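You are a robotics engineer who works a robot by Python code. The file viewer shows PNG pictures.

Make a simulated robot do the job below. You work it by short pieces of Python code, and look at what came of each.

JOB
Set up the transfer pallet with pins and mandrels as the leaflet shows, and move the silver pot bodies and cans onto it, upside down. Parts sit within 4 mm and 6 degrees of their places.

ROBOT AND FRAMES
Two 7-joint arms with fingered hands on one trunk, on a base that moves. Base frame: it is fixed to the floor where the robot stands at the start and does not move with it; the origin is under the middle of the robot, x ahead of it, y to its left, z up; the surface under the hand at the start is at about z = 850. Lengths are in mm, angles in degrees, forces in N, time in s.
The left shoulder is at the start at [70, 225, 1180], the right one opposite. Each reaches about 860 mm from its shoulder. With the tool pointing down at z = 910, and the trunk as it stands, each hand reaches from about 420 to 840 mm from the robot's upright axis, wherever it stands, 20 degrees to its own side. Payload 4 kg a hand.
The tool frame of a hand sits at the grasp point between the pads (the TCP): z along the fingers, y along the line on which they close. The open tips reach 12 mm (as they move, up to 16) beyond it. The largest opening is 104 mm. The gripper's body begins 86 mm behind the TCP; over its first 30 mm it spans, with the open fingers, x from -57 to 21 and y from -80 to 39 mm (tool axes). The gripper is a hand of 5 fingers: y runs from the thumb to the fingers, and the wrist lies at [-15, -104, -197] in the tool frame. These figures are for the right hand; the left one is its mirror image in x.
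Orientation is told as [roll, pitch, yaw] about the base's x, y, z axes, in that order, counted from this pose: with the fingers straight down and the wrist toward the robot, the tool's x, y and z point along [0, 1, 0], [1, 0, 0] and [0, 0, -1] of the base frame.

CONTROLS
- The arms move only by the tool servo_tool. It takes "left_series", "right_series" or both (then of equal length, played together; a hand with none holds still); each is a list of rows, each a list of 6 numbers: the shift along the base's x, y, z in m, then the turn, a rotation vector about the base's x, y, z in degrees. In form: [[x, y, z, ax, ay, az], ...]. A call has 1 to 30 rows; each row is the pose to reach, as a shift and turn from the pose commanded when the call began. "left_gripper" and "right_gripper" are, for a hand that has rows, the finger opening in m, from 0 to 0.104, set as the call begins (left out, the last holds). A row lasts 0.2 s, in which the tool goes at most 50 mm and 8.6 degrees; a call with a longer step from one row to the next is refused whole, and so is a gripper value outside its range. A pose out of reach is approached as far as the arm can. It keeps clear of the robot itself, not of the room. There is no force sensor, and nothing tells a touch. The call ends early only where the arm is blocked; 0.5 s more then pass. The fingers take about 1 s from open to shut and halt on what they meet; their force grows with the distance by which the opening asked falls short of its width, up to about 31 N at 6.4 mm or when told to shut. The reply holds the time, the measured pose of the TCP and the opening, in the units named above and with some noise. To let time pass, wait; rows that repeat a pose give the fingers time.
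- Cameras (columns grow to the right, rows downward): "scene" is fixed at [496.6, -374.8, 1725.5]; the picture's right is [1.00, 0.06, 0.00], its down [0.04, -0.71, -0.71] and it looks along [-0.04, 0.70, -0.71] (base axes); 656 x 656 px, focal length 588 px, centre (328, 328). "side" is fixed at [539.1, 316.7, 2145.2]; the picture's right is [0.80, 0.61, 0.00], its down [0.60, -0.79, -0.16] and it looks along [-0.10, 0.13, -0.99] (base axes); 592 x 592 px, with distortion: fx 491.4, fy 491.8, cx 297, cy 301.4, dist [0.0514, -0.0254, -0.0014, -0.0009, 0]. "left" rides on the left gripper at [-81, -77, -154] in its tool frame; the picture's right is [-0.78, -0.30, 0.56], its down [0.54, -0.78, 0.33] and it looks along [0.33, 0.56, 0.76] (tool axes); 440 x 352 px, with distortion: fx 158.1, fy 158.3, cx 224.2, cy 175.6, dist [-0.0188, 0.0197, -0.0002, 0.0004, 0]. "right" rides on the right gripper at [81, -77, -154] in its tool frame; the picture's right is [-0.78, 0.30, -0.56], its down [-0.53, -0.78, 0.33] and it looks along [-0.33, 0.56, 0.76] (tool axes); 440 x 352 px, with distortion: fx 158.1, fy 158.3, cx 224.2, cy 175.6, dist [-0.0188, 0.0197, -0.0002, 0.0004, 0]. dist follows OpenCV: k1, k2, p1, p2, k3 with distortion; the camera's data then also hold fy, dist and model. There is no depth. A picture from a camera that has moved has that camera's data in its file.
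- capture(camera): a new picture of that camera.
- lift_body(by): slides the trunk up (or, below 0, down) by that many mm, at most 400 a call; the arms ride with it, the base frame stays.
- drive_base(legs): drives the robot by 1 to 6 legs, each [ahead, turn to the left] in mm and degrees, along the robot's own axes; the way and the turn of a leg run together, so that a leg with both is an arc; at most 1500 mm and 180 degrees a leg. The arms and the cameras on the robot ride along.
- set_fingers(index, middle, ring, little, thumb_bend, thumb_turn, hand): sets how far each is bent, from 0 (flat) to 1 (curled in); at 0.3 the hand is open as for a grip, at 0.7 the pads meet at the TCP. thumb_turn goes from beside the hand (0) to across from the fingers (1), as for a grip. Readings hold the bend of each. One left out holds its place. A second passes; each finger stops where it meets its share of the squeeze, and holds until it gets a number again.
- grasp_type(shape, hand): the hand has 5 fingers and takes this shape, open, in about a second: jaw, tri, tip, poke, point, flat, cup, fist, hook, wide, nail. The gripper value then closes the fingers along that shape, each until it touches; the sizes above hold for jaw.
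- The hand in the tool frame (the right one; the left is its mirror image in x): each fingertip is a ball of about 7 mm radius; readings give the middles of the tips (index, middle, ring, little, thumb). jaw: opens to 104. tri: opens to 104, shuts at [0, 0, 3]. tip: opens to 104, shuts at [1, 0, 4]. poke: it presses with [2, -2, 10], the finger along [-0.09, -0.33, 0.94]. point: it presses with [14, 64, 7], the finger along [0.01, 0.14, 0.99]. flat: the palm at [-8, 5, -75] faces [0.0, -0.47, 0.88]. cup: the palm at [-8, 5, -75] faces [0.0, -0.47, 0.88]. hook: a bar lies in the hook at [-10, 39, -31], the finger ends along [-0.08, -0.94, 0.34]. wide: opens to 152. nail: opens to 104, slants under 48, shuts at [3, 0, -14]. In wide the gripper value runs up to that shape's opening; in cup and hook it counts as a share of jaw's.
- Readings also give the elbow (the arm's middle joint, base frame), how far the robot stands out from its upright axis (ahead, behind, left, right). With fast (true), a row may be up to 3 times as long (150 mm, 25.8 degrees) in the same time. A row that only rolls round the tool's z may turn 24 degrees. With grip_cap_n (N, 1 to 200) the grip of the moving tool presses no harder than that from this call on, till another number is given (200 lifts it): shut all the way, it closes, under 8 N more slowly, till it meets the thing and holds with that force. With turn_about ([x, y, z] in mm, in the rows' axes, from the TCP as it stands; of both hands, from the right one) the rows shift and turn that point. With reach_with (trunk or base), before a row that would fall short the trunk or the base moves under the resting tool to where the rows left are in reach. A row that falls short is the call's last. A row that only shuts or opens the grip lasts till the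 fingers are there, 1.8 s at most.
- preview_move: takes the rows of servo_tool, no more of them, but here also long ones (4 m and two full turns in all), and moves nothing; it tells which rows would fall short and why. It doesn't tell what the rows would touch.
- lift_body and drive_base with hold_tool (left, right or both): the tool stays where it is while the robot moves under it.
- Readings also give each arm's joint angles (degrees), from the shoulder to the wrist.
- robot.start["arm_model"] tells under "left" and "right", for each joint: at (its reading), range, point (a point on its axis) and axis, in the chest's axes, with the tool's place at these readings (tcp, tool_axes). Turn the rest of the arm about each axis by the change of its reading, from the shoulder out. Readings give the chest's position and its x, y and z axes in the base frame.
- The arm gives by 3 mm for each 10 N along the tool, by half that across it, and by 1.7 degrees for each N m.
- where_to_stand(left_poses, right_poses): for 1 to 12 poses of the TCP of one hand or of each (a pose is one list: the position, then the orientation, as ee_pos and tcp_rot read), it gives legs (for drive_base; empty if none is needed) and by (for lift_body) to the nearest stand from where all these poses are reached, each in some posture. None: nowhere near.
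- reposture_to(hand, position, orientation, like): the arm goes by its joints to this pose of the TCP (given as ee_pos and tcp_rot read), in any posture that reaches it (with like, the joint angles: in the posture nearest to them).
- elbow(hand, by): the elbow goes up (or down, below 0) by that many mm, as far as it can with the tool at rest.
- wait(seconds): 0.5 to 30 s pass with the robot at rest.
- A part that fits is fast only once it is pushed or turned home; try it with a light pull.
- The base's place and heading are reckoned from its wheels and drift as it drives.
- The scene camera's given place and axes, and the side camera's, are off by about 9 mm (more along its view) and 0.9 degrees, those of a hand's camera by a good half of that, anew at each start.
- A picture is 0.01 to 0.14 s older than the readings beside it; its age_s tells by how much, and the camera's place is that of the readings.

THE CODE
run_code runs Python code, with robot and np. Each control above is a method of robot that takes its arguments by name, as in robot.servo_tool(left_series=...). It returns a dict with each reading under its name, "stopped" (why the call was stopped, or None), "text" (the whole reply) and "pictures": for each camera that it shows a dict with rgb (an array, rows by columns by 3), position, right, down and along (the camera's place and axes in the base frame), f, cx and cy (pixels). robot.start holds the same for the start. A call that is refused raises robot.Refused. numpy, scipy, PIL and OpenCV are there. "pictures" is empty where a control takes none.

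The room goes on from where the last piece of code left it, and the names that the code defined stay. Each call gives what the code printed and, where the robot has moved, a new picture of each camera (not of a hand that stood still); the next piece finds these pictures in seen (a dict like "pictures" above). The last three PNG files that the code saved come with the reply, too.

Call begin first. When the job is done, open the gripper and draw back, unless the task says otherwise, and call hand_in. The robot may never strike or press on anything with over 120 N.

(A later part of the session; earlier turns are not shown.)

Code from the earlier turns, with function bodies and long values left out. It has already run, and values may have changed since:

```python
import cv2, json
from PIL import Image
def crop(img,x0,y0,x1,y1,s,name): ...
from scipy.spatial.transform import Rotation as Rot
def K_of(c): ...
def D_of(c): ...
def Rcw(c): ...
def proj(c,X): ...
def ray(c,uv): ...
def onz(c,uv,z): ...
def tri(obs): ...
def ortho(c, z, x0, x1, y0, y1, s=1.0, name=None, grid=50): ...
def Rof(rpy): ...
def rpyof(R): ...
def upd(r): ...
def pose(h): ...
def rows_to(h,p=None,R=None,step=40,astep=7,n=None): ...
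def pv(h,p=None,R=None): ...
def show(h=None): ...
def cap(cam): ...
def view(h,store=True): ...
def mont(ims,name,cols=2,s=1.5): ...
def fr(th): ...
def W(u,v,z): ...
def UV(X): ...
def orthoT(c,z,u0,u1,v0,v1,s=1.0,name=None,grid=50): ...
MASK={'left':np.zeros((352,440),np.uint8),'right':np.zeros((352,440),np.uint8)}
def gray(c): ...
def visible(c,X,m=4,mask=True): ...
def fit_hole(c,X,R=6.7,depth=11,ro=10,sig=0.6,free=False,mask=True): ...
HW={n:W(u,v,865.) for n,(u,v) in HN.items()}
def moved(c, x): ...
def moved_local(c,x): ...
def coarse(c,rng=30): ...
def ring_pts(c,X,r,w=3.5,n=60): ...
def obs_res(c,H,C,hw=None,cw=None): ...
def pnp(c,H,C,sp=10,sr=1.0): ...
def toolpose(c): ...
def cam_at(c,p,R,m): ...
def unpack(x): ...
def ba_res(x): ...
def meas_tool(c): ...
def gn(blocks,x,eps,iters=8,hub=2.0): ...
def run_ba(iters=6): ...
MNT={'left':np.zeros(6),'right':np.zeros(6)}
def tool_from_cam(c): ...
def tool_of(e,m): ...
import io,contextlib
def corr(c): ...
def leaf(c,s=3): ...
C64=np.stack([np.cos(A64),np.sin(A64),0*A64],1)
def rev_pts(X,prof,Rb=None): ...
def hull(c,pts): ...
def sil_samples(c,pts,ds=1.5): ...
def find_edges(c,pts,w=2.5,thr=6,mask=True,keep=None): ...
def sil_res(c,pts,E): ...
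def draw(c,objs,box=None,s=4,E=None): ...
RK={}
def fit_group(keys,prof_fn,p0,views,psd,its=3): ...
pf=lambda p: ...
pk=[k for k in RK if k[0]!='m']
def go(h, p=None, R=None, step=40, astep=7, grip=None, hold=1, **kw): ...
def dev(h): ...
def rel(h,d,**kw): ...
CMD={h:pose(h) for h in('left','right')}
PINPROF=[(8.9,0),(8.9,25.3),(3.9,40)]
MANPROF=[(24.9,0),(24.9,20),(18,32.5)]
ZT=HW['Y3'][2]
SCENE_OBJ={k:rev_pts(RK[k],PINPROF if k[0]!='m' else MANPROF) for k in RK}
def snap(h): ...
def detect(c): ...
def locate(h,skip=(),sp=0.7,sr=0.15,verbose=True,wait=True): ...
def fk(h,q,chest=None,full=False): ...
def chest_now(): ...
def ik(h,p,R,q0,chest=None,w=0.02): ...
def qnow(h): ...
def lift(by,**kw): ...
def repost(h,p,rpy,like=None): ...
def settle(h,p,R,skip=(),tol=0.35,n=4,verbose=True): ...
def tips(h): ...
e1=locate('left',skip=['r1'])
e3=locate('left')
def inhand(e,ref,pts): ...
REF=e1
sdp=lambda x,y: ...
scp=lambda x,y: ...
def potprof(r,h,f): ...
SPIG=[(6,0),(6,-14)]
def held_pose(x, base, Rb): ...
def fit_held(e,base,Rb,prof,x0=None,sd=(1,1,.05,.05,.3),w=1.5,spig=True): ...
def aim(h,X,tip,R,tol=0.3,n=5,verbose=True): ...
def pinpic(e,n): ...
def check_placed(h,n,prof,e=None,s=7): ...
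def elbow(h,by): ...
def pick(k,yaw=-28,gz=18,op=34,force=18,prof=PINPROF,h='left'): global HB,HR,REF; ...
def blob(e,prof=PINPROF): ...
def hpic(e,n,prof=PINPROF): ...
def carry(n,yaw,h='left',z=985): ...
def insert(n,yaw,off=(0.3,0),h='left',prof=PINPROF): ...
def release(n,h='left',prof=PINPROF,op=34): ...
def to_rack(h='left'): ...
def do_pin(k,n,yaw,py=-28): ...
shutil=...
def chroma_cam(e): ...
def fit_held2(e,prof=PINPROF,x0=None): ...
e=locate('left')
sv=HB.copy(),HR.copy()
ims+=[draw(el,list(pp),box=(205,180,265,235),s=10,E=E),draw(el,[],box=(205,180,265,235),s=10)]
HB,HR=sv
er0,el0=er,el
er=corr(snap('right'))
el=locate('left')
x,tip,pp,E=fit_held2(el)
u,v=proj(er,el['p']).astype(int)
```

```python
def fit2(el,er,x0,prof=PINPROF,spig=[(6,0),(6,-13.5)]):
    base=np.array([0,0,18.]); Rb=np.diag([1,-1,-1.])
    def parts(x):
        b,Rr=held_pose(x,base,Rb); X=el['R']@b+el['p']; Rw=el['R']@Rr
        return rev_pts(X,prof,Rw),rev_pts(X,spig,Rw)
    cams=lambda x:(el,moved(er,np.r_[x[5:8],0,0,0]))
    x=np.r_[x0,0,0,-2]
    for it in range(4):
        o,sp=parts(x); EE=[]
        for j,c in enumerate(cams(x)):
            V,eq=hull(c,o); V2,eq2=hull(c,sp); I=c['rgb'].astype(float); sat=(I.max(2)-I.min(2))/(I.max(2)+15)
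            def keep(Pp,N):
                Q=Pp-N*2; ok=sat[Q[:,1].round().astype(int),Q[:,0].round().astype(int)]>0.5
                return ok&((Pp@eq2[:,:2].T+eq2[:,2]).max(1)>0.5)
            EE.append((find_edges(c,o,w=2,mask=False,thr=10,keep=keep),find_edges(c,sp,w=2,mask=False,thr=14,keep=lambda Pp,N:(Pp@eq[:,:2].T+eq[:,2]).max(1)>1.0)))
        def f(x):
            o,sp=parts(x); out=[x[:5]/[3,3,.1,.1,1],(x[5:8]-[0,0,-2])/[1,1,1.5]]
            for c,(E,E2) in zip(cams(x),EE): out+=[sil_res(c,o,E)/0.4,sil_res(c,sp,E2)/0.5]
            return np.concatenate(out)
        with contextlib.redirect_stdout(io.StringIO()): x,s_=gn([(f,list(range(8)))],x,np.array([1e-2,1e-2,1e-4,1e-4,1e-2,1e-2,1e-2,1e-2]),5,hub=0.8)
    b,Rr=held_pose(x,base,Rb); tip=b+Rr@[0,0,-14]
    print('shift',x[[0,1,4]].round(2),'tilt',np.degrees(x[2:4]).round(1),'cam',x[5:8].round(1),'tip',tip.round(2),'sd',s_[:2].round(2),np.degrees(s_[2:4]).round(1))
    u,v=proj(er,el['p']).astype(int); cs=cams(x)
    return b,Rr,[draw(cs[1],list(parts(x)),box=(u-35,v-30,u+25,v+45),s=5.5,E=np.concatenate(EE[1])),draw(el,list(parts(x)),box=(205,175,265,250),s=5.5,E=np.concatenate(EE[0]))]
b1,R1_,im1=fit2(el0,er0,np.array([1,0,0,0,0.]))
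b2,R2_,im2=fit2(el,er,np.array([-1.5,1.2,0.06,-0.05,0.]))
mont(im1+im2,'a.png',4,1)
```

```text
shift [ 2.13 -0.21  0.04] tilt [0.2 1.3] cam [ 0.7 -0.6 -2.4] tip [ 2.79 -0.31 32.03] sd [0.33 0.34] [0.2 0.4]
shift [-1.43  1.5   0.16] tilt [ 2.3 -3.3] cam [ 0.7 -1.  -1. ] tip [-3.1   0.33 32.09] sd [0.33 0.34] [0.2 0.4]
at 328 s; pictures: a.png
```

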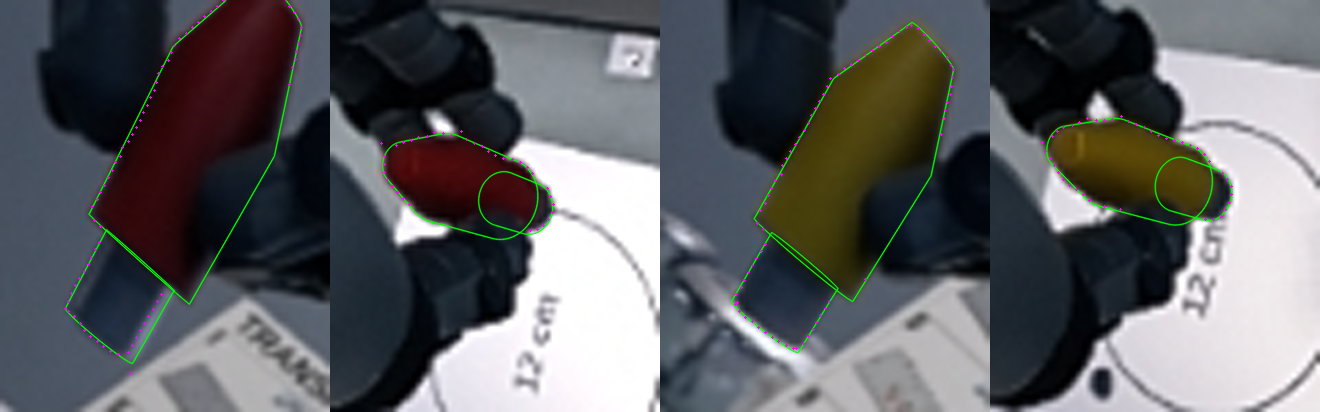

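```python
go('right',[500,-100,1040],[0,-20,30]); go('right',[400,-330,1100],[0,0,0])
def upright(yaw):
    Rm=Rof([0,0,yaw]); a=Rm@HR[:,2]; ax=np.cross(a,[0,0,1.]); 
    return Rot.from_rotvec(ax/max(np.linalg.norm(ax),1e-9)*np.arcsin(np.linalg.norm(ax))).as_matrix()@Rm
LOG=[]
def insert(n,yaw,offs=((0.3,0),(-0.9,0),(1.5,0),(0.3,1.2),(0.3,-1.2)),h='left',prof=PINPROF):
    R=upright(yaw); ims=[]
    for off in offs:
        tip=HB+HR@[0,0,-14]+np.r_[off,0]
        e=aim(h,HW[n]+[0,0,2.5],tip,R,tol=0.4,n=6,verbose=False); ims=[hpic(e,n,prof)]; eh=e
        b0=blob(e,prof) if prof is PINPROF else np.zeros(4); z0=(e['p']-CMD[h][0])[2]; print('off',off,'hover',(e['R']@tip+e['p']-HW[n]).round(1),'blob',b0.round(1))
        ok=True; down=0
        for dz in(5,2,3,4,3,2):
            rel(h,[0,0,-dz],step=2); down+=dz; e=locate(h,verbose=False); t=e['R']@tip+e['p']-HW[n]; give=(e['p']-CMD[h][0])[2]-z0
            db=blob(e,prof)-b0 if prof is PINPROF else np.zeros(4)
            print(' tip-hole',t.round(1),'give',round(give,1),'blob',db.round(1))
            if down in(7,19): ims.append(hpic(e,n,prof))
            if t[2]>-11 and ((give>2.6) or np.linalg.norm(db[:2])>1.5): ok=False; break
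        LOG.append((n,off,ok,eh,tip))
        if ok: return True,ims
        print('NOT IN'); 
        if t[2]<-3.5: return False,ims
        rel(h,[0,0,down],step=3)
    return False,ims
HB=b2+[-1,0,0]; HR=R2_
go('left',np.r_[HW['Y3'][:2],985],upright(-20)); 
go('left',HW['Y3']+[0,0,45],step=20); show('left')
e=locate('left'); print(blob(e)); 
ok,ims=insert('Y3',-20,offs=((0,0),(1.2,0),(-1.2,0)))
if ok: ims.append(release('Y3'))
mont(ims,'a.png',4,1)
```

```text
dev left [ 1.4  0.2 -3.3  0.2  0.  -0.1]
left [391.1, 411.3, 912.5] [3.5, -2.2, -20.2] gap 9.5 q [85.8, 90.8, -130.9, 113.4, 27.9, -14.4, 45.8] elb [80.9, 554.1, 1314.8]
loc left [391.3 410.7 912.6] [  3.4  -2.1 -20.3] vs read [-0.4 -0.   0.3] sd [0.07 0.12 0.11] n 7 73 2 vs cmd [ 1.6 -0.3 -3.2]
[229.44229172 204.01644382  17.66115355 304.68027104]
off (0, 0) hover [-0.2 -1.   2.8] blob [229.6 204.   17.8 301.6]
 tip-hole [-0.3 -0.5 -1.4] give 0.8 blob [-0.3  0.4 -2.6  3.4]
 tip-hole [-0.2 -0.5 -3.5] give 0.7 blob [ 0.3  0.5 -3.5  0.9]
 tip-hole [ 0.2 -0.3 -7.4] give -0.2 blob [ 0.6  0.5 -3.5 -1.4]
 tip-hole [  0.4  -0.5 -11.6] give -0.4 blob [ 0.5  0.7 -3.7  2.6]
 tip-hole [  0.4  -0.8 -13.5] give 0.8 blob [ 0.5  0.8 -3.  -0.4]
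 tip-hole [  0.3  -1.  -14. ] give 2.2 blob [ 0.2  0.7 -2.4 -4.5]
loc left [388.7 412.9 948.7] [  3.4  -2.1 -20.3] vs read [ 1.  -0.6  0.1] sd [0.11 0.14 0.15] n 8 79 4 vs cmd [-0.1 -0.8  0.4]
placed Y3 offset [-0.6 -0.3  0.4]
at 354 s; pictures: scene, right, left, side, a.png
```

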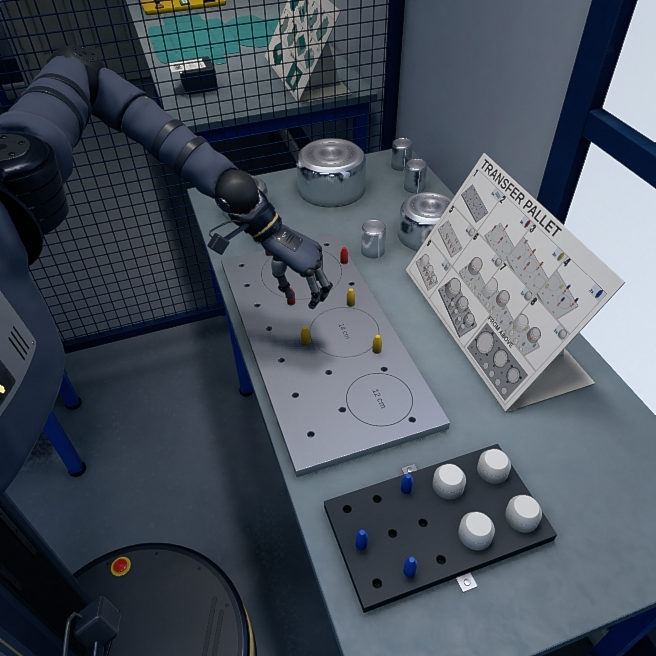

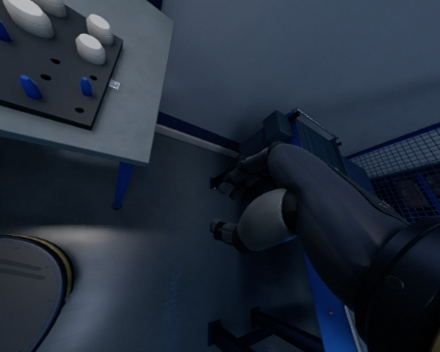

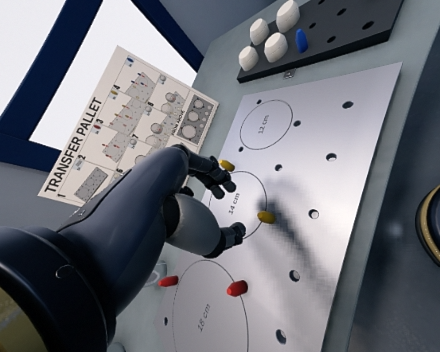

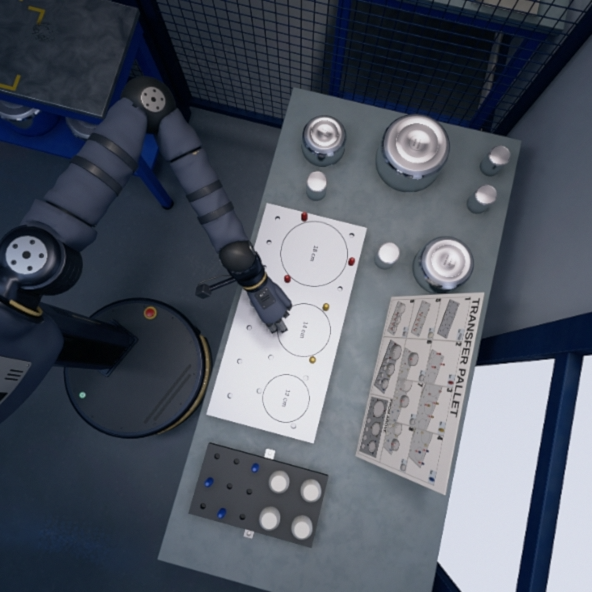

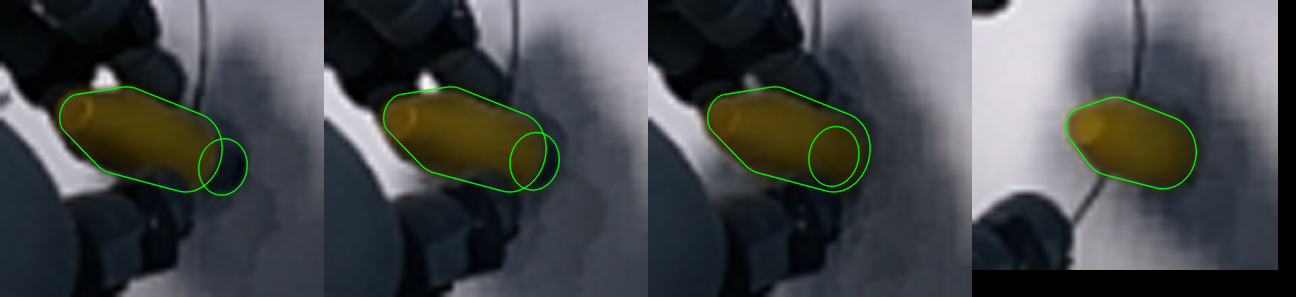

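```python
polyT=np.array([(0,352),(0,224),(60,224),(128,166),(170,140),(190,140),(222,160),(239,183),(236,196),(216,199),(209,196),(213,205),(222,222),(240,219),(249,230),(246,246),(225,254),(212,261),(185,255),(168,248),(153,282),(121,322),(113,352)])
MASK_JAW=MASK['left'].copy(); MASK_TRI=np.zeros_like(MASK_JAW); cv2.fillPoly(MASK_TRI,[polyT],1); MASK['left']=MASK_TRI
def locate(h,skip=(),sp=0.7,sr=0.15,verbose=True,wait=True):
    if wait: upd(robot.wait(seconds=0.5))
    c=snap(h); pm,Rm=meas_tool(c)
    mk=lambda x: cam_at(c,pm+x[:3],Rot.from_rotvec(x[3:]).as_matrix()@Rm,MNT[h])
    x=np.zeros(6); gray(c); e=mk(x); H,C=detect(e)
    Es=[(o,find_edges(e,o,w=2)) for k,o in SCENE_OBJ.items() if k not in skip and visible(e,o[::8],3,False).all() and visible(e,o[::8],3).mean()>0.6]
    Es=[(o,E) for o,E in Es if len(E)>8]
    f=lambda x:np.concatenate([obs_res(mk(x),H,C),x[:3]/sp,x[3:]/np.radians(sr)]+[sil_res(mk(x),o,E)/0.7 for o,E in Es])
    with contextlib.redirect_stdout(io.StringIO()): x,sd=gn([(f,list(range(6)))],x,np.array([1e-3]*3+[1e-5]*3),5,hub=1.0)
    e=mk(x); e['p']=pm+x[:3]; e['R']=Rot.from_rotvec(x[3:]).as_matrix()@Rm
    if verbose: print('loc',h,e['p'].round(1),rpyof(e['R']).round(1),'vs read',x[:3].round(1),'sd',sd[:3].round(2),'n',len(H),sum(len(v) for v in C.values()),len(Es),'vs cmd',(e['p']-CMD[h][0]).round(1))
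    return e
def pick(k,yaw=-28,gz=18,op=34,force=15,prof=PINPROF,h='left'):
    global REF,HB,HR,EPRE
    G=RK[k]+[0,0,gz]
    go(h,G+[0,0,100],[0,0,yaw],grip=op); show(h)
    go(h,G+[0,0,42],step=20)
    e=aim(h,G+[0,0,42],np.zeros(3),[0,0,yaw],tol=0.8,n=3,verbose=False)
    rel(h,[0,0,-42],step=12)
    e=aim(h,G,np.zeros(3),[0,0,yaw],tol=0.6,n=4); EPRE=e
    SCENE_OBJ.pop(k,None)
    go(h,grip=0,hold=6,grip_cap_n=force); tips(h)
    REF=locate(h); HB=(RK[k]-REF['p'])@REF['R']; HR=REF['R'].T; print('base in tool',HB.round(2))
    rel(h,[0,0,22],step=4)
    rel(h,[0,0,50],step=15); tips(h)
    e=locate(h)
    bx=(200,170,270,245) if prof is PINPROF else (190,160,290,260)
    return [draw(c,[rev_pts(c['R']@HB+c['p'],prof,c['R']@HR)],box=bx,s=6 if prof is PINPROF else 4.5) for c in(REF,e)]
def carry(n,yaw,h='left',z=985):
    p=CMD[h][0]; go(h,[p[0],p[1],max(z,p[2])]); go(h,np.r_[HW[n][:2],z],upright(yaw)); show(h)
    go(h,HW[n]+[0,0,HB[2]+14+10],step=20)
do_pin('b1','B1',-10,py=-45)
```

```text
dev left [-2.5 -1.9  1.7  0.1 -0.  -0.2]
left [572.7, 97.0, 990.9] [0.1, 0.1, -45.2] gap 34.7 q [41.1, 28.5, -43.9, 94.0, 49.9, -68.8, -3.7] elb [278.3, 369.8, 1115.4]
 aim err [-0.16 -0.32 -0.95] rot [-0.1  0.2  0.3] vs cmd [-0.2 -0.3 -0.9]
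gap 8.8 [[-8.5, 10.0, 5.1], [9.5, 11.2, 3.8], [24.1, -5.6, -64.2], [36.4, -7.7, -68.9], [1.0, -13.2, 3.3]]
loc left [575.1  98.3 888.4] [  0.2  -0.1 -45.3] vs read [-0.6  0.7 -0.1] sd [0.09 0.16 0.16] n 1 7 2 vs cmd [-0.1 -0.6 -0.8]
base in tool [ 0.44 -0.37 17.19]
gap 9.7 [[-8.9, 9.7, 4.1], [9.0, 11.9, 4.1], [25.5, -4.2, -64.7], [36.5, -6.0, -70.4], [1.0, -13.2, 3.3]]
loc left [573.3  99.4 960.8] [  0.3   0.  -45.2] vs read [-0.5 -0.3 -0.6] sd [0.22 0.27 0.24] n 1 20 2 vs cmd [-1.9  0.5 -0.4]
left [540.6, 347.1, 985.1] [0.4, -0.1, -10.1] gap 9.6 q [19.6, 55.7, -23.7, 103.5, 48.2, -61.0, 16.5] elb [153.6, 494.1, 1156.3]
off (0.3, 0) hover [-0.3  0.1  1.7] blob [228.8 207.   17.4 314.9]
 tip-hole [-0.5 -0.4 -1.9] give 1.4 blob [ 0.1  0.1 -3.2 -3.6]
 tip-hole [-0.5 -0.2 -5.4] give -0.1 blob [ 0.4  0.1 -2.6  8.6]
 tip-hole [-0.2 -0.3 -8.3] give 0.0 blob [ 0.2  0.  -3.8  6.1]
 tip-hole [ -0.3  -0.2 -12.3] give 0.0 blob [ 0.2  0.  -6.1 -1.7]
 tip-hole [ -0.6  -0.3 -14.4] give 0.9 blob [-0.5 -0.5 -5.4 -4.7]
 tip-hole [ -0.6  -0.8 -14.7] give 2.6 blob [-1.  -0.5 -4.9  4.4]
loc left [542.  345.3 944.7] [  0.6   0.  -10.1] vs read [ 0.2 -0.5 -0. ] sd [0.12 0.12 0.11] n 2 67 3 vs cmd [-1.5 -0.4 -1.7]
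placed B1 offset [ 0.4  0.3 -1.8]
at 392 s; pictures: scene, left, side, a.png
```

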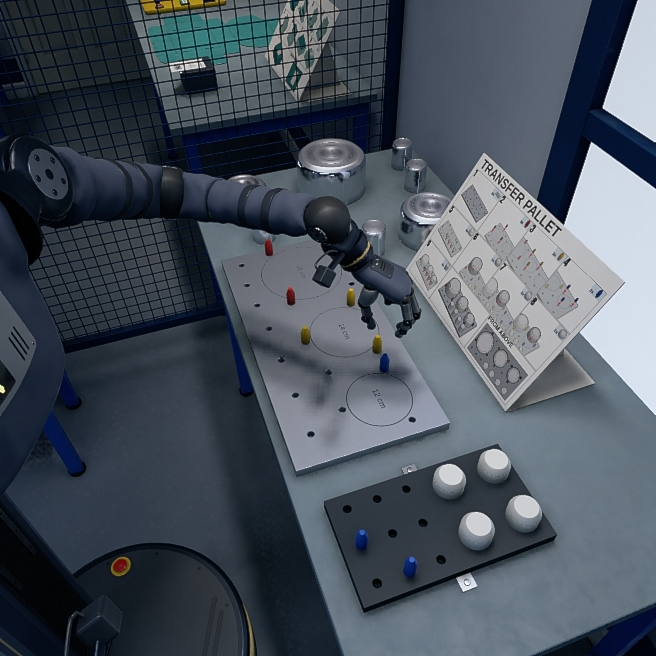

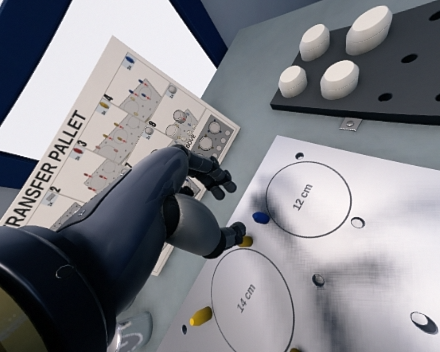

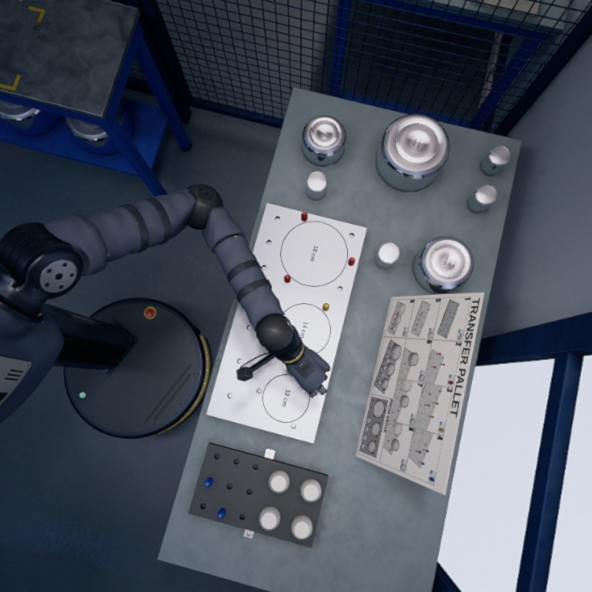

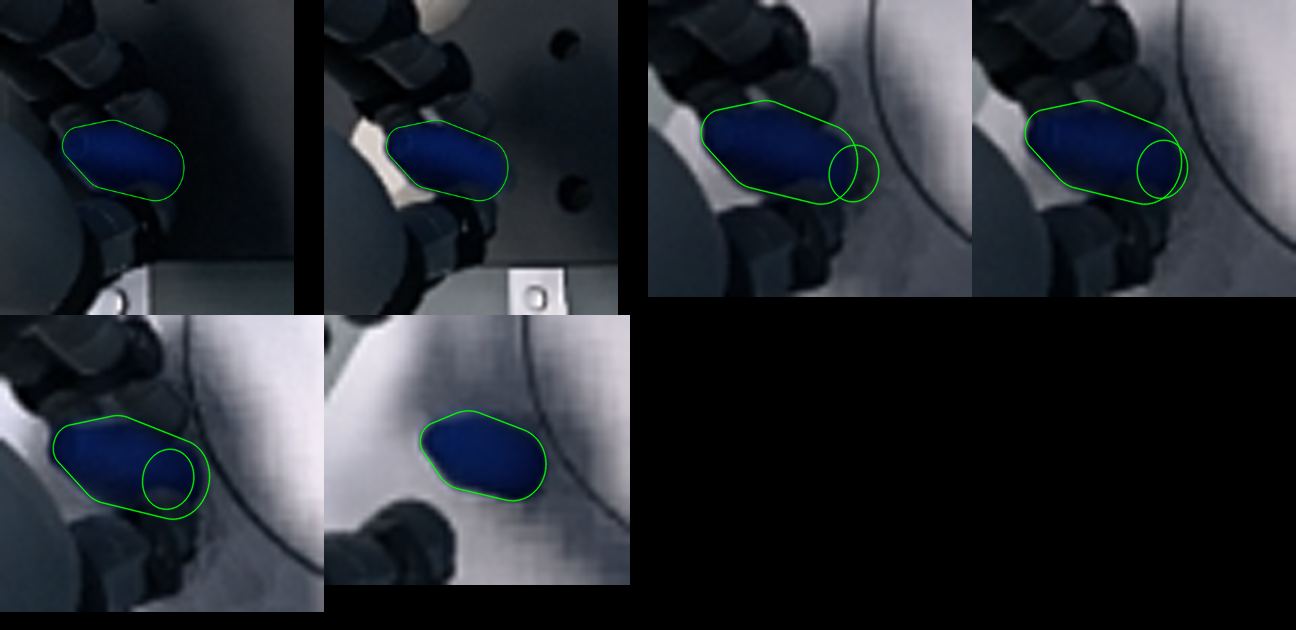

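```python
if do_pin('b3','B2',-10,py=-28):
    shutil.copy('a.png','b.png')
    do_pin('b2','B3',-20,py=-28)
```

```text
dev left [ 2.3 -2.9 -2.5 -0.1  0.2 -0.1]
left [577.6, -34.2, 986.7] [-0.2, 0.1, -28.1] gap 33.8 q [42.4, 8.4, -49.6, 87.9, 23.5, -75.2, 23.7] elb [303.4, 258.6, 1099.0]
dev left [ 3.2 -1.6  0.1 -0.1  0.2 -0.1]
 aim err [-2.67  0.83 -0.97] rot [ 0.2 -0.2  0.1] vs cmd [-0.3 -0.3 -0.8]
 aim err [ 0.1  -0.07 -0.29] rot [ 0.2 -0.2  0.1] vs cmd [-0.2 -0.4 -1. ]
gap 8.6 [[-9.1, 9.6, 3.8], [9.1, 9.6, 4.3], [25.3, -5.7, -65.1], [36.9, -6.3, -70.1], [-0.9, -13.8, 1.8]]
loc left [575.4 -31.6 888.9] [ -0.3   0.1 -28.1] vs read [0.2 0.6 0.5] sd [0.15 0.32 0.56] n 0 0 1 vs cmd [-0.1 -0.6 -1.1]
base in tool [ 0.22 -0.23 17.69]
gap 8.6 [[-9.1, 9.6, 3.8], [9.1, 9.6, 4.3], [25.3, -4.5, -65.3], [36.7, -5.0, -70.7], [-0.4, -14.3, 2.7]]
loc left [575.6 -30.8 961.1] [ -0.1   0.  -28.2] vs read [0.2 0.6 0.7] sd [0.25 0.37 0.72] n 0 0 1 vs cmd [ 0.1  0.2 -0.8]
left [589.5, 232.0, 984.1] [-0.2, 0.1, -10.2] gap 8.6 q [32.5, 37.7, -33.7, 98.7, 34.7, -70.9, 23.5] elb [230.1, 417.8, 1115.4]
off (0.3, 0) hover [ 0.9 -0.2  2.6] blob [229.6 206.8  15.6 328.2]
 tip-hole [ 0.3 -0.2 -1.8] give 0.6 blob [ 0.3  0.2  0.5 15.5]
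 tip-hole [ 0.8 -0.6 -2.5] give 1.9 blob [0.1 0.1 0.4 5.9]
 tip-hole [ 0.8 -0.5 -7.7] give -0.3 blob [ 0.2  0.2 -0.2 -1.4]
 tip-hole [  0.8  -0.6 -10.5] give 0.9 blob [ 0.4 -0.2  1.6 -3.4]
 tip-hole [  0.9  -0.7 -13.3] give 1.1 blob [  0.2  -0.3   1.2 -14.9]
 tip-hole [  1.   -0.7 -14.3] give 2.1 blob [ 0.3 -0.2  1.8 -5.5]
loc left [591.6 231.7 948.6] [ -0.1   0.2 -10.2] vs read [-0.2 -0.6 -0.6] sd [0.14 0.14 0.1 ] n 1 41 6 vs cmd [ 1.1 -0.4  0.3]
placed B2 offset [ 0.5  0.2 -1.8]
left [507.0, 5.4, 988.7] [0.0, 0.1, -27.8] gap 35.4 q [34.0, 17.1, -49.2, 107.3, 21.5, -81.7, 28.1] elb [260.1, 309.0, 1072.1]
 aim err [-1.26  1.18  2.72] rot [ 0.1 -0.2 -0.2] vs cmd [ 0.1  0.4 -0.1]
 aim err [-0.1  -0.09  0.71] rot [ 0.1 -0.1 -0.2] vs cmd [-0.   0.3  0.6]
gap 10.1 [[-9.1, 12.3, 4.0], [8.7, 10.4, 4.6], [24.6, -5.9, -64.0], [36.1, -5.7, -69.9], [-0.4, -12.7, 3.3]]
loc left [506.3   4.8 889.8] [ -0.    0.  -27.8] vs read [-0.4 -0.  -0.3] sd [0.63 0.61 0.53] n 0 8 0 vs cmd [ 0.3 -0.1  0.5]
base in tool [ 0.35 -0.42 18.67]
gap 9.2 [[-8.0, 10.8, 5.0], [9.2, 9.7, 3.3], [24.1, -3.9, -66.1], [36.7, -5.0, -70.3], [-0.3, -14.5, 3.0]]
loc left [504.3   3.9 960.2] [  0.1   0.1 -27.9] vs read [ 0.  -0.2  0.2] sd [0.55 0.51 0.58] n 0 29 0 vs cmd [-1.7 -0.9 -1.1]
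dev left [ 3.4 -2.5 -0.8 -0.1 -0.   0. ]
left [471.5, 246.3, 984.2] [-0.1, 0.0, -20.0] gap 8.9 q [14.5, 54.7, -28.3, 120.9, 41.3, -64.6, 23.6] elb [138.3, 488.6, 1142.0]
dev left [ 2.  -2.4 -2.3  0.   0.  -0. ]
off (0.3, 0) hover [-0.9 -0.6  2.8] blob [230.3 206.1  18.1 340.1]
 tip-hole [-0.5 -0.8 -0.5] give 1.7 blob [ 0.2  0.1 -3.5 19.4]
 tip-hole [-0.5 -1.2 -0.7] give 3.5 blob [ 0.1  0.1 -3.3  5. ]
NOT IN
off (-0.9, 0) hover [-0.6 -0.4  1.7] blob [230.8 206.1  17.7 354.5]
 tip-hole [-0.1 -1.  -3.3] give 0.0 blob [ 0.1 -0.   2.8 -8.8]
 tip-hole [-0.5 -0.8 -4.5] give 0.8 blob [  0.   -0.    2.2 -13.3]
 tip-hole [-0.4 -1.3 -7.5] give 0.8 blob [ -0.5   0.    0.8 -15.9]
 tip-hole [ -0.5  -0.7 -11.5] give 0.9 blob [ -0.6  -0.2  -0.2 -14.5]
 tip-hole [ -0.5  -0.3 -13.9] give 1.4 blob [ -0.7  -0.3  -1.6 -13.9]
 tip-hole [ -0.4  -0.6 -14.2] give 3.2 blob [ -1.   -0.2  -0.8 -12.5]
loc left [469.  247.4 945.5] [  0.1   0.1 -20. ] vs read [-0.2 -0.1 -0. ] sd [0.14 0.15 0.22] n 3 40 5 vs cmd [ 0.6 -1.4 -2.4]
placed B3 offset [ 0.4 -0.1 -1.1]
at 479 s; pictures: scene, left, side, b.png, a.png
```

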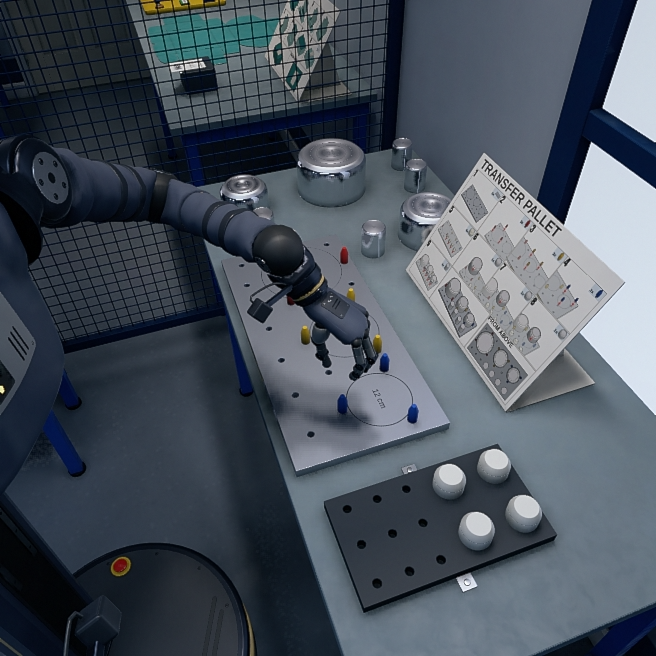

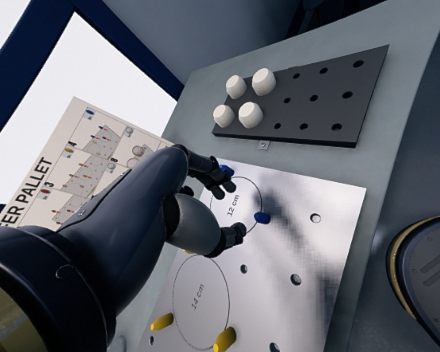

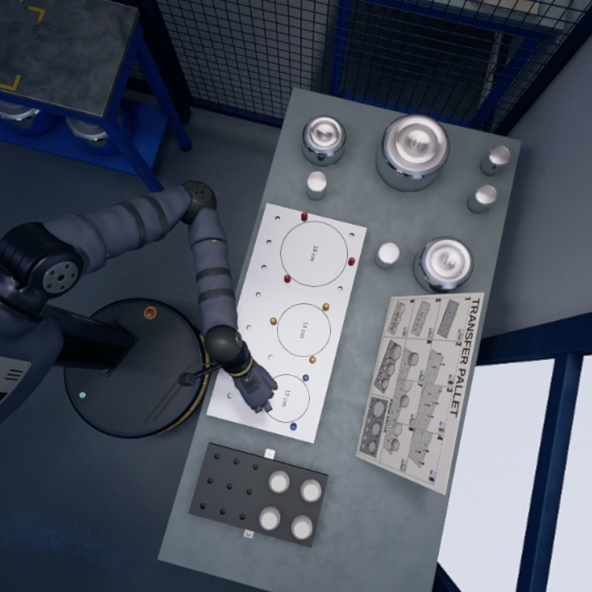

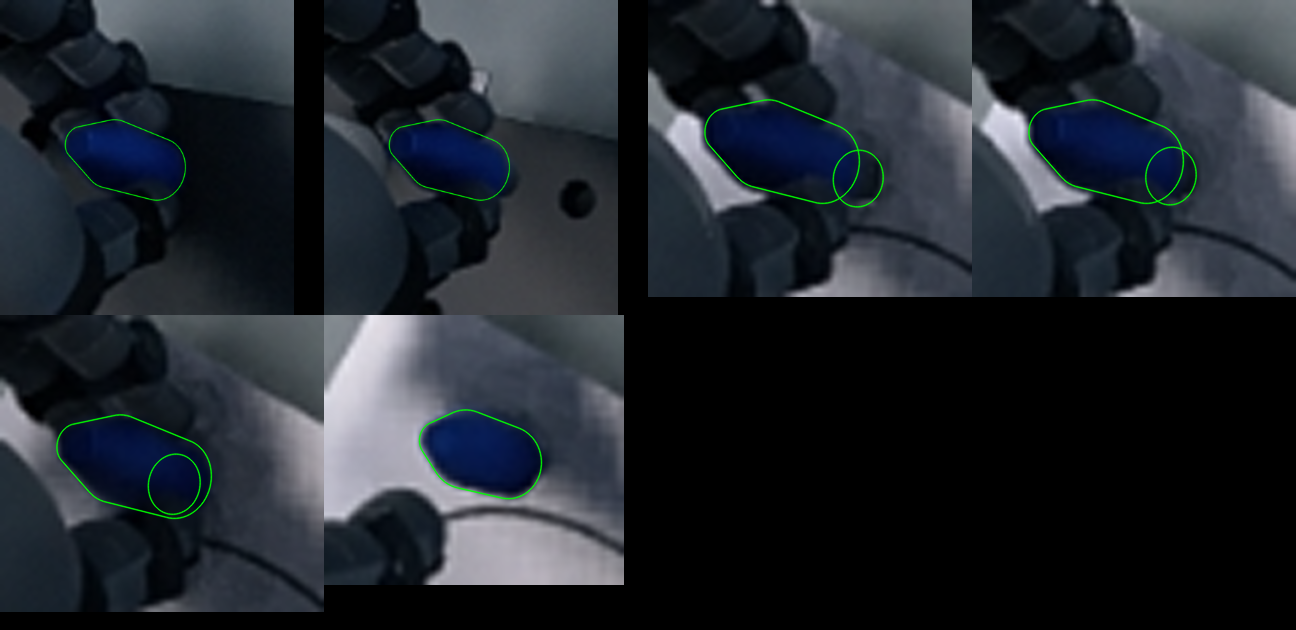

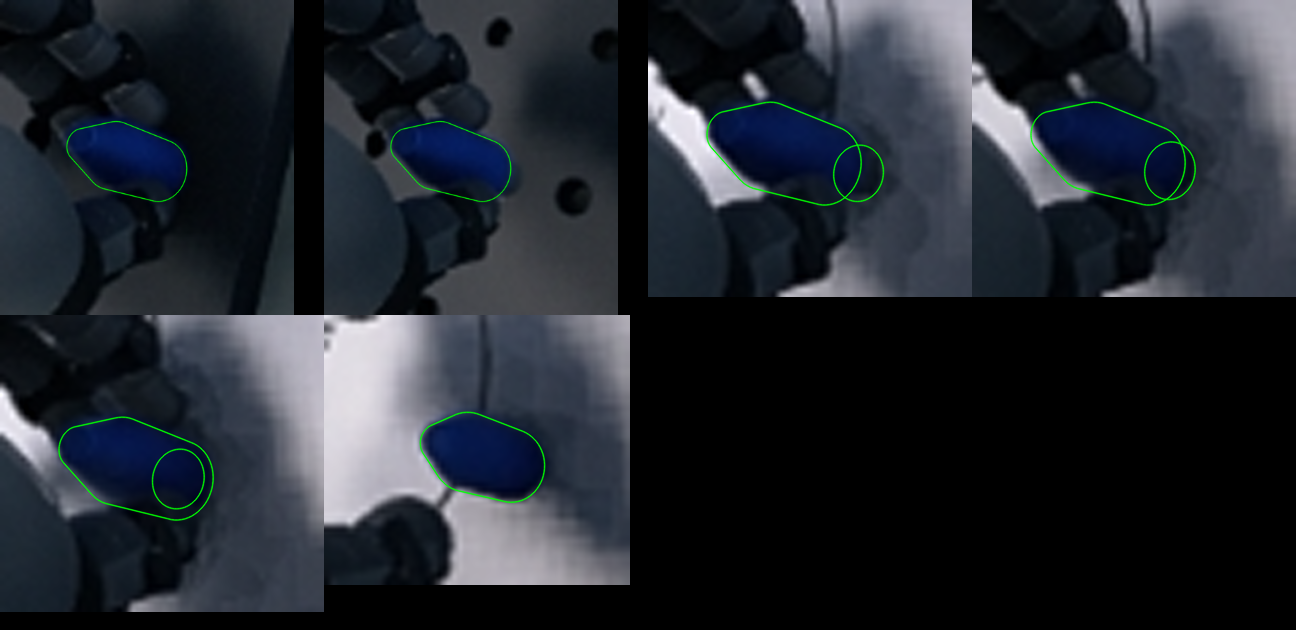

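```python
for k in pk: HW['k'+k]=np.r_[RK[k][:2],ZT]
polyM=np.array([(0,352),(0,224),(60,224),(128,166),(170,140),(190,140),(222,155),(234,172),(233,186),(212,190),(196,190),(200,199),(214,213),(226,232),(246,233),(256,244),(253,260),(232,268),(208,263),(168,248),(153,282),(121,322),(113,352)])
MASK_M=np.zeros_like(MASK_JAW); cv2.fillPoly(MASK_M,[polyM],1); MASK['left']=MASK_M
to_rack()
k='m1'; yaw=-25; G=RK[k]+[0,0,16.5]
print(pv('left',G,[0,0,yaw])[:80])
go('left',G+[0,0,100],[0,0,yaw],grip=66); go('left',G+[0,0,38],step=20)
e=aim('left',G+[0,0,38],np.zeros(3),[0,0,yaw],tol=0.8,n=3)
rel('left',[0,0,-38],step=10)
e=aim('left',G,np.zeros(3),[0,0,yaw],tol=0.6,n=4); e=locate('left'); show('left')
im=draw(e,[SCENE_OBJ[k]]+[HW['k'+j]+C64*6.7 for j in pk],box=(160,110,340,290),s=5)
cv2.polylines(im,[((polyM-[160,110])*5).astype(np.int32)],True,(255,0,0),1); Image.fromarray(im).save('a.png')
```

```text
every row is in reach
left fingertips at the last pose, as now bent (base frame)
dev left [-1.6  4.6 -0.8  0.   0.1 -0.1]
 aim err [-1.11  0.57 -1.39] rot [-0.1 -0.1  0. ] vs cmd [-1.1  0.6 -1.4]
 aim err [ 0.7  -0.31  0.08] rot [-0.1 -0.1  0. ] vs cmd [-0.4  0.3 -1.3]
 aim err [ 1.5  -0.73 -0.74] rot [ 0.1 -0.3  0.2] vs cmd [ 0.4 -0.2 -2.1]
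 aim err [ 0.12  0.01 -0.24] rot [ 0.  -0.3  0.2] vs cmd [ 0.5 -0.1 -2.4]
loc left [642.8 108.  887.5] [ -0.1   0.2 -25.2] vs read [ 0.6  0.1 -0.3] sd [0.1  0.08 0.21] n 5 0 3 vs cmd [ 0.6 -0.2 -2.3]
left [642.6, 108.9, 888.1] [0.0, 0.1, -25.1] gap 67.0 q [39.4, 18.4, -44.3, 70.2, 33.6, -54.4, 7.6] elb [282.6, 315.4, 1096.2]
at 488 s; pictures: scene, left, side, a.png
```

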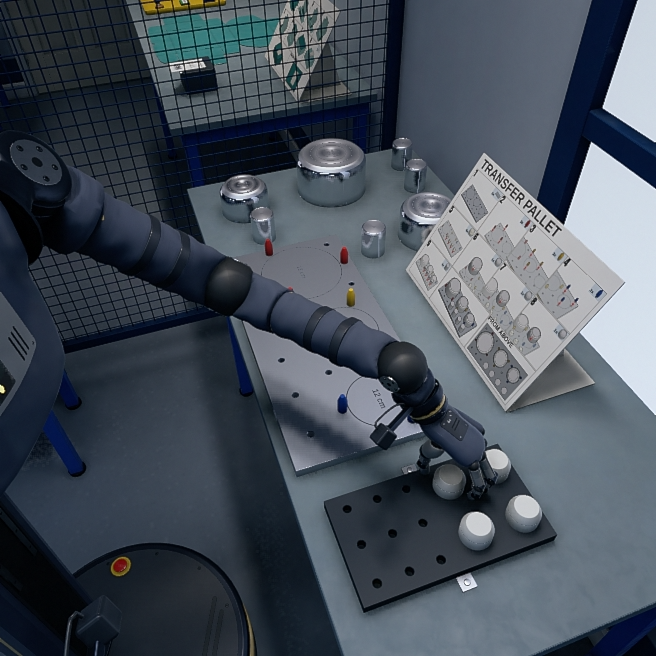

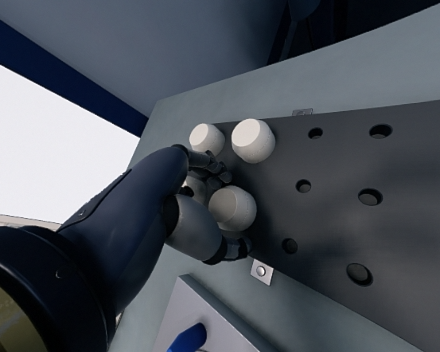

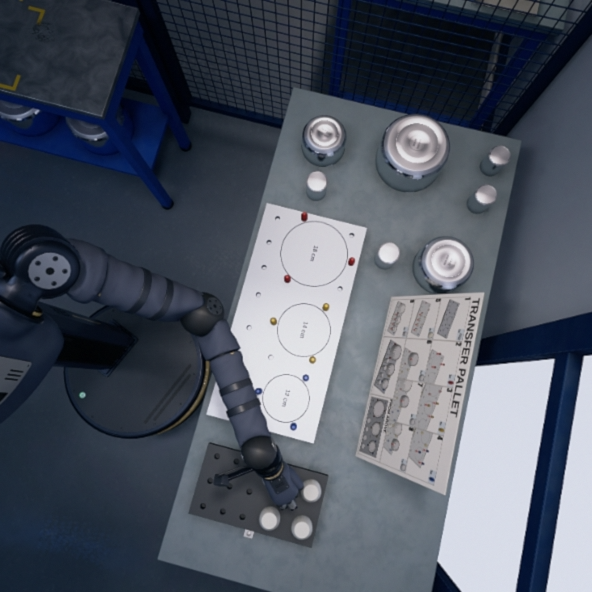

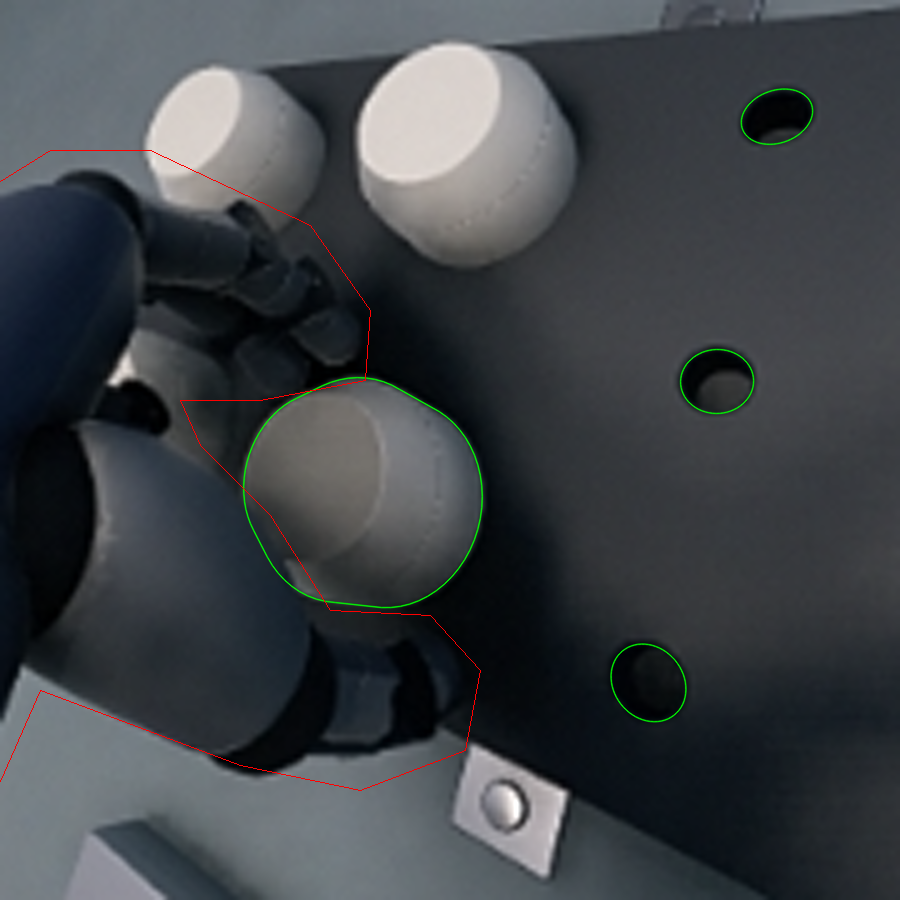

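```python
def grab_m(k,force=18,h='left'):
    global REF,HB,HR
    SCENE_OBJ.pop(k,None)
    go(h,grip=0,hold=6,grip_cap_n=force); tips(h)
    REF=locate(h); HB=(RK[k]-REF['p'])@REF['R']; HR=REF['R'].T; print('base in tool',HB.round(2))
    rel(h,[0,0,22],step=4); rel(h,[0,0,50],step=15); tips(h); HW['k'+k]=np.r_[RK[k][:2],ZT]
    e=locate(h)
    return [draw(c,[rev_pts(c['R']@HB+c['p'],MANPROF,c['R']@HR)],box=(195,170,275,250),s=5.4) for c in(REF,e)]
ims=grab_m('m1')
go('left',[470,230,1060],[0,0,-28]); show('left')
go('right',[500,-80,1040],[0,-35,40],grip=30)
go('right',[560,90,985],[0,-35,55])
upd(robot.wait(seconds=0.5)); er=corr(snap('right')); el=locate('left')
pp=[rev_pts(el['R']@HB+el['p'],pr_,el['R']@HR) for pr_ in(MANPROF,SPIG)]
u,v=proj(er,el['p']).astype(int)
ims+=[draw(el,pp,box=(195,170,275,250),s=5.4),draw(moved(er,np.array([0.7,-0.8,-1.7,0,0,0])),pp,box=(u-45,max(v-40,0),u+45,v+50),s=4.8)]
mont(ims,'a.png',2,1)
```

```text
dev left [ 2.8 -0.2 -2.8  0.   0.1 -0.1]
gap 39.2 [[-8.9, 27.5, 4.2], [10.1, 26.0, 4.7], [25.4, -5.7, -65.2], [37.3, -4.8, -70.8], [-0.1, -32.0, 2.7]]
loc left [643.3 107.8 887.3] [ -0.2   0.2 -25.2] vs read [-0.3  0.4  0.1] sd [0.09 0.08 0.21] n 6 0 2 vs cmd [ 1.1 -0.4 -2.5]
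base in tool [-0.02 -0.69 16.16]
gap 38.3 [[-8.8, 26.2, 3.5], [7.9, 25.7, 3.8], [24.3, -4.3, -64.7], [37.2, -5.2, -71.3], [-0.1, -32.0, 2.7]]
loc left [642.3 108.8 961.7] [ -0.    0.1 -25. ] vs read [ 0.4  0.  -0.3] sd [0.18 0.2  0.17] n 6 11 4 vs cmd [ 0.2  0.6 -0.1]
dev left [-4.3  1.3 -1.4 -0.1  0.3 -0.1]
left [465.7, 231.3, 1058.6] [-0.2, 0.2, -28.1] gap 38.6 q [23.6, 56.5, -25.9, 126.1, 54.2, -73.5, 18.2] elb [165.2, 497.9, 1165.9]
dev right [-3.5  1.2  1.8 -0.1 -0.2  0.2]
loc left [ 464.6  230.8 1058.3] [ -0.2   0.2 -28. ] vs read [-0.6  0.8 -0.1] sd [0.29 0.26 0.2 ] n 11 46 6 vs cmd [-5.4  0.8 -1.7]
at 502 s; pictures: scene, right, left, side, a.png
```

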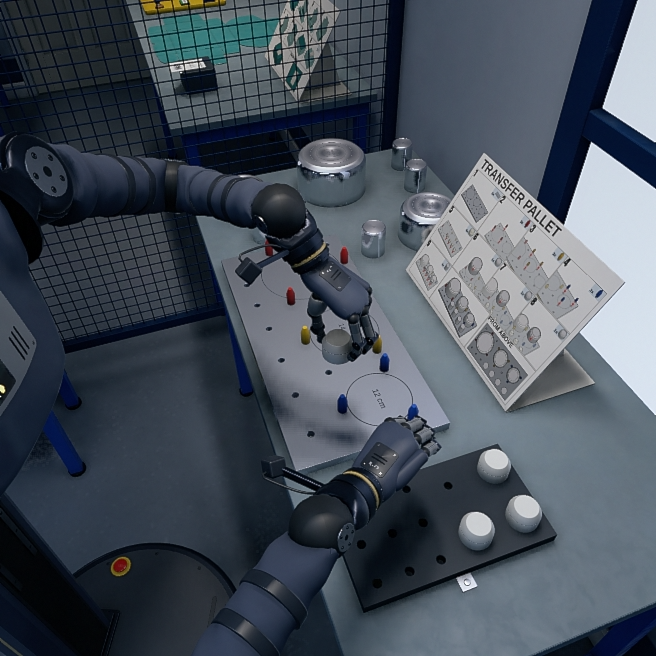

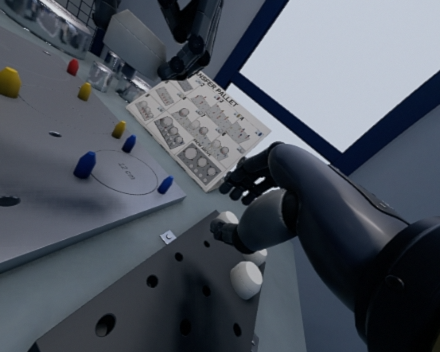

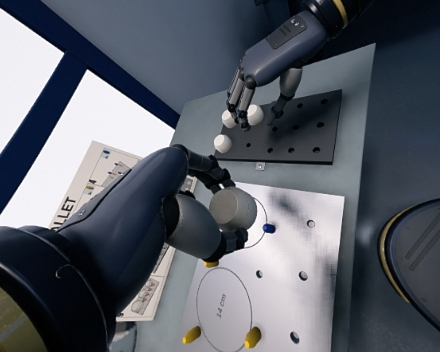

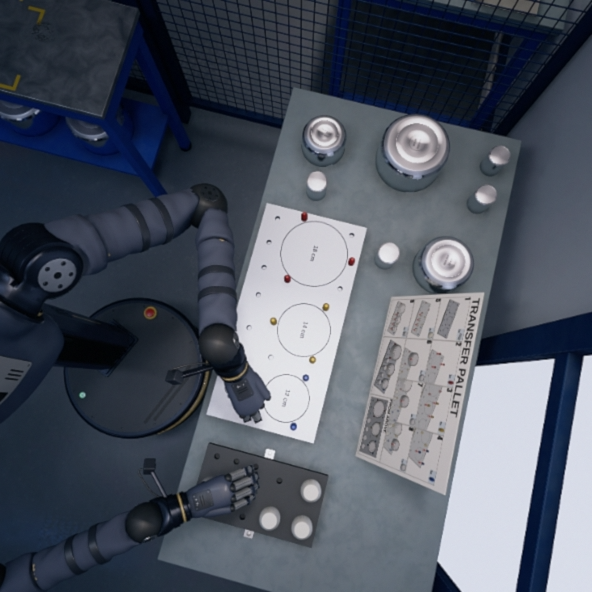

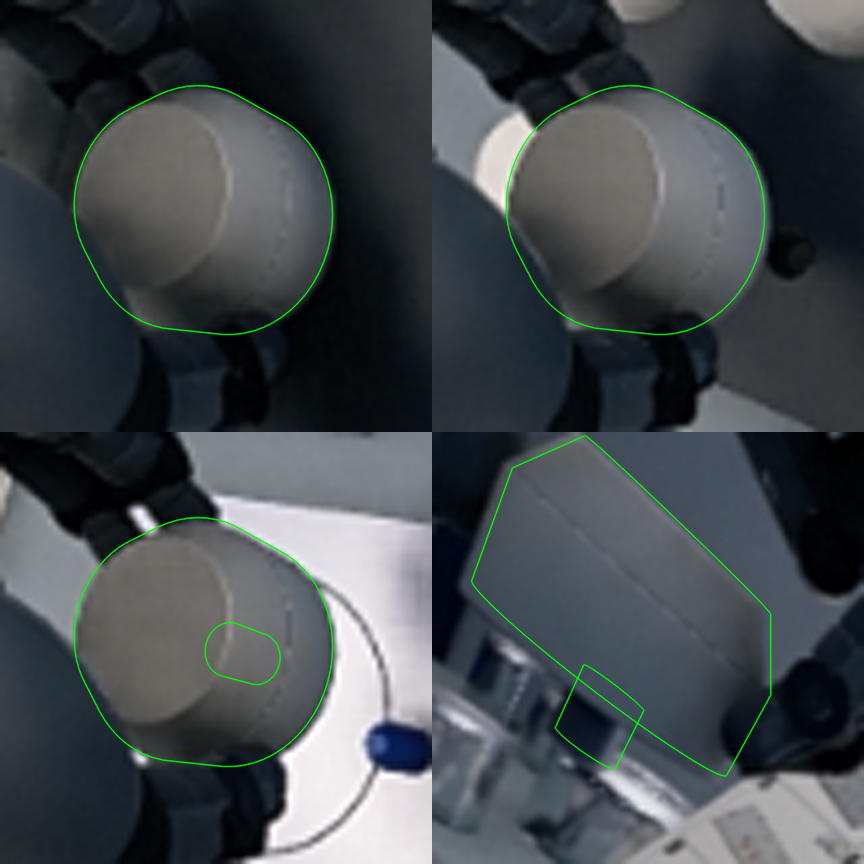

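```python
go('right',[500,-100,1040],[0,-20,30]); go('right',[400,-330,1100],[0,0,0])
MOFFS=((0,-0.3),(0,-1.4),(1.1,-0.3),(-1.1,-0.3),(0,0.9))
carry('M1',-10)
ok,ims=insert('M1',-10,offs=MOFFS,prof=MANPROF)
if ok: ims.append(release('M1',prof=MANPROF,op=66))
mont(ims,'a.png',4,1)
```

```text
dev right [-2.4  0.6  5.8 -0.1  0.  -0. ]
dev left [-4.7  0.6 -1.3  0.   0.2  0.1]
left [314.5, 442.0, 986.5] [-0.3, 0.3, -10.0] gap 37.9 q [26.8, 112.3, -76.9, 127.0, 13.3, -9.0, 74.2] elb [24.1, 540.2, 1424.6]
dev left [ 2.5  2.7  0.6 -0.1  0.1 -0.1]
off (0, -0.3) hover [-0.1  0.2  2.9] blob [0. 0. 0. 0.]
 tip-hole [ 0.3 -0.4 -0.5] give 1.6 blob [0. 0. 0. 0.]
 tip-hole [ 0.5  0.1 -3.7] give 0.4 blob [0. 0. 0. 0.]
 tip-hole [ 0.4 -0.4 -6.4] give 0.7 blob [0. 0. 0. 0.]
 tip-hole [  0.4  -0.1 -10.3] give 0.7 blob [0. 0. 0. 0.]
 tip-hole [  0.5  -0.2 -12.8] give 1.3 blob [0. 0. 0. 0.]
 tip-hole [  0.7  -0.9 -13.3] give 2.8 blob [0. 0. 0. 0.]
dev left [-0.8 -3.2 -2.2 -0.   0.1 -0.1]
loc left [313.1 441.8 943.5] [ -0.3   0.3 -10.1] vs read [-0.3  0.1  0.8] sd [0.12 0.17 0.16] n 5 75 6 vs cmd [-0.8 -2.3 -1.9]
placed M1 offset [-0.1 -0.1  0.8]
at 527 s; pictures: scene, right, left, side, a.png
```

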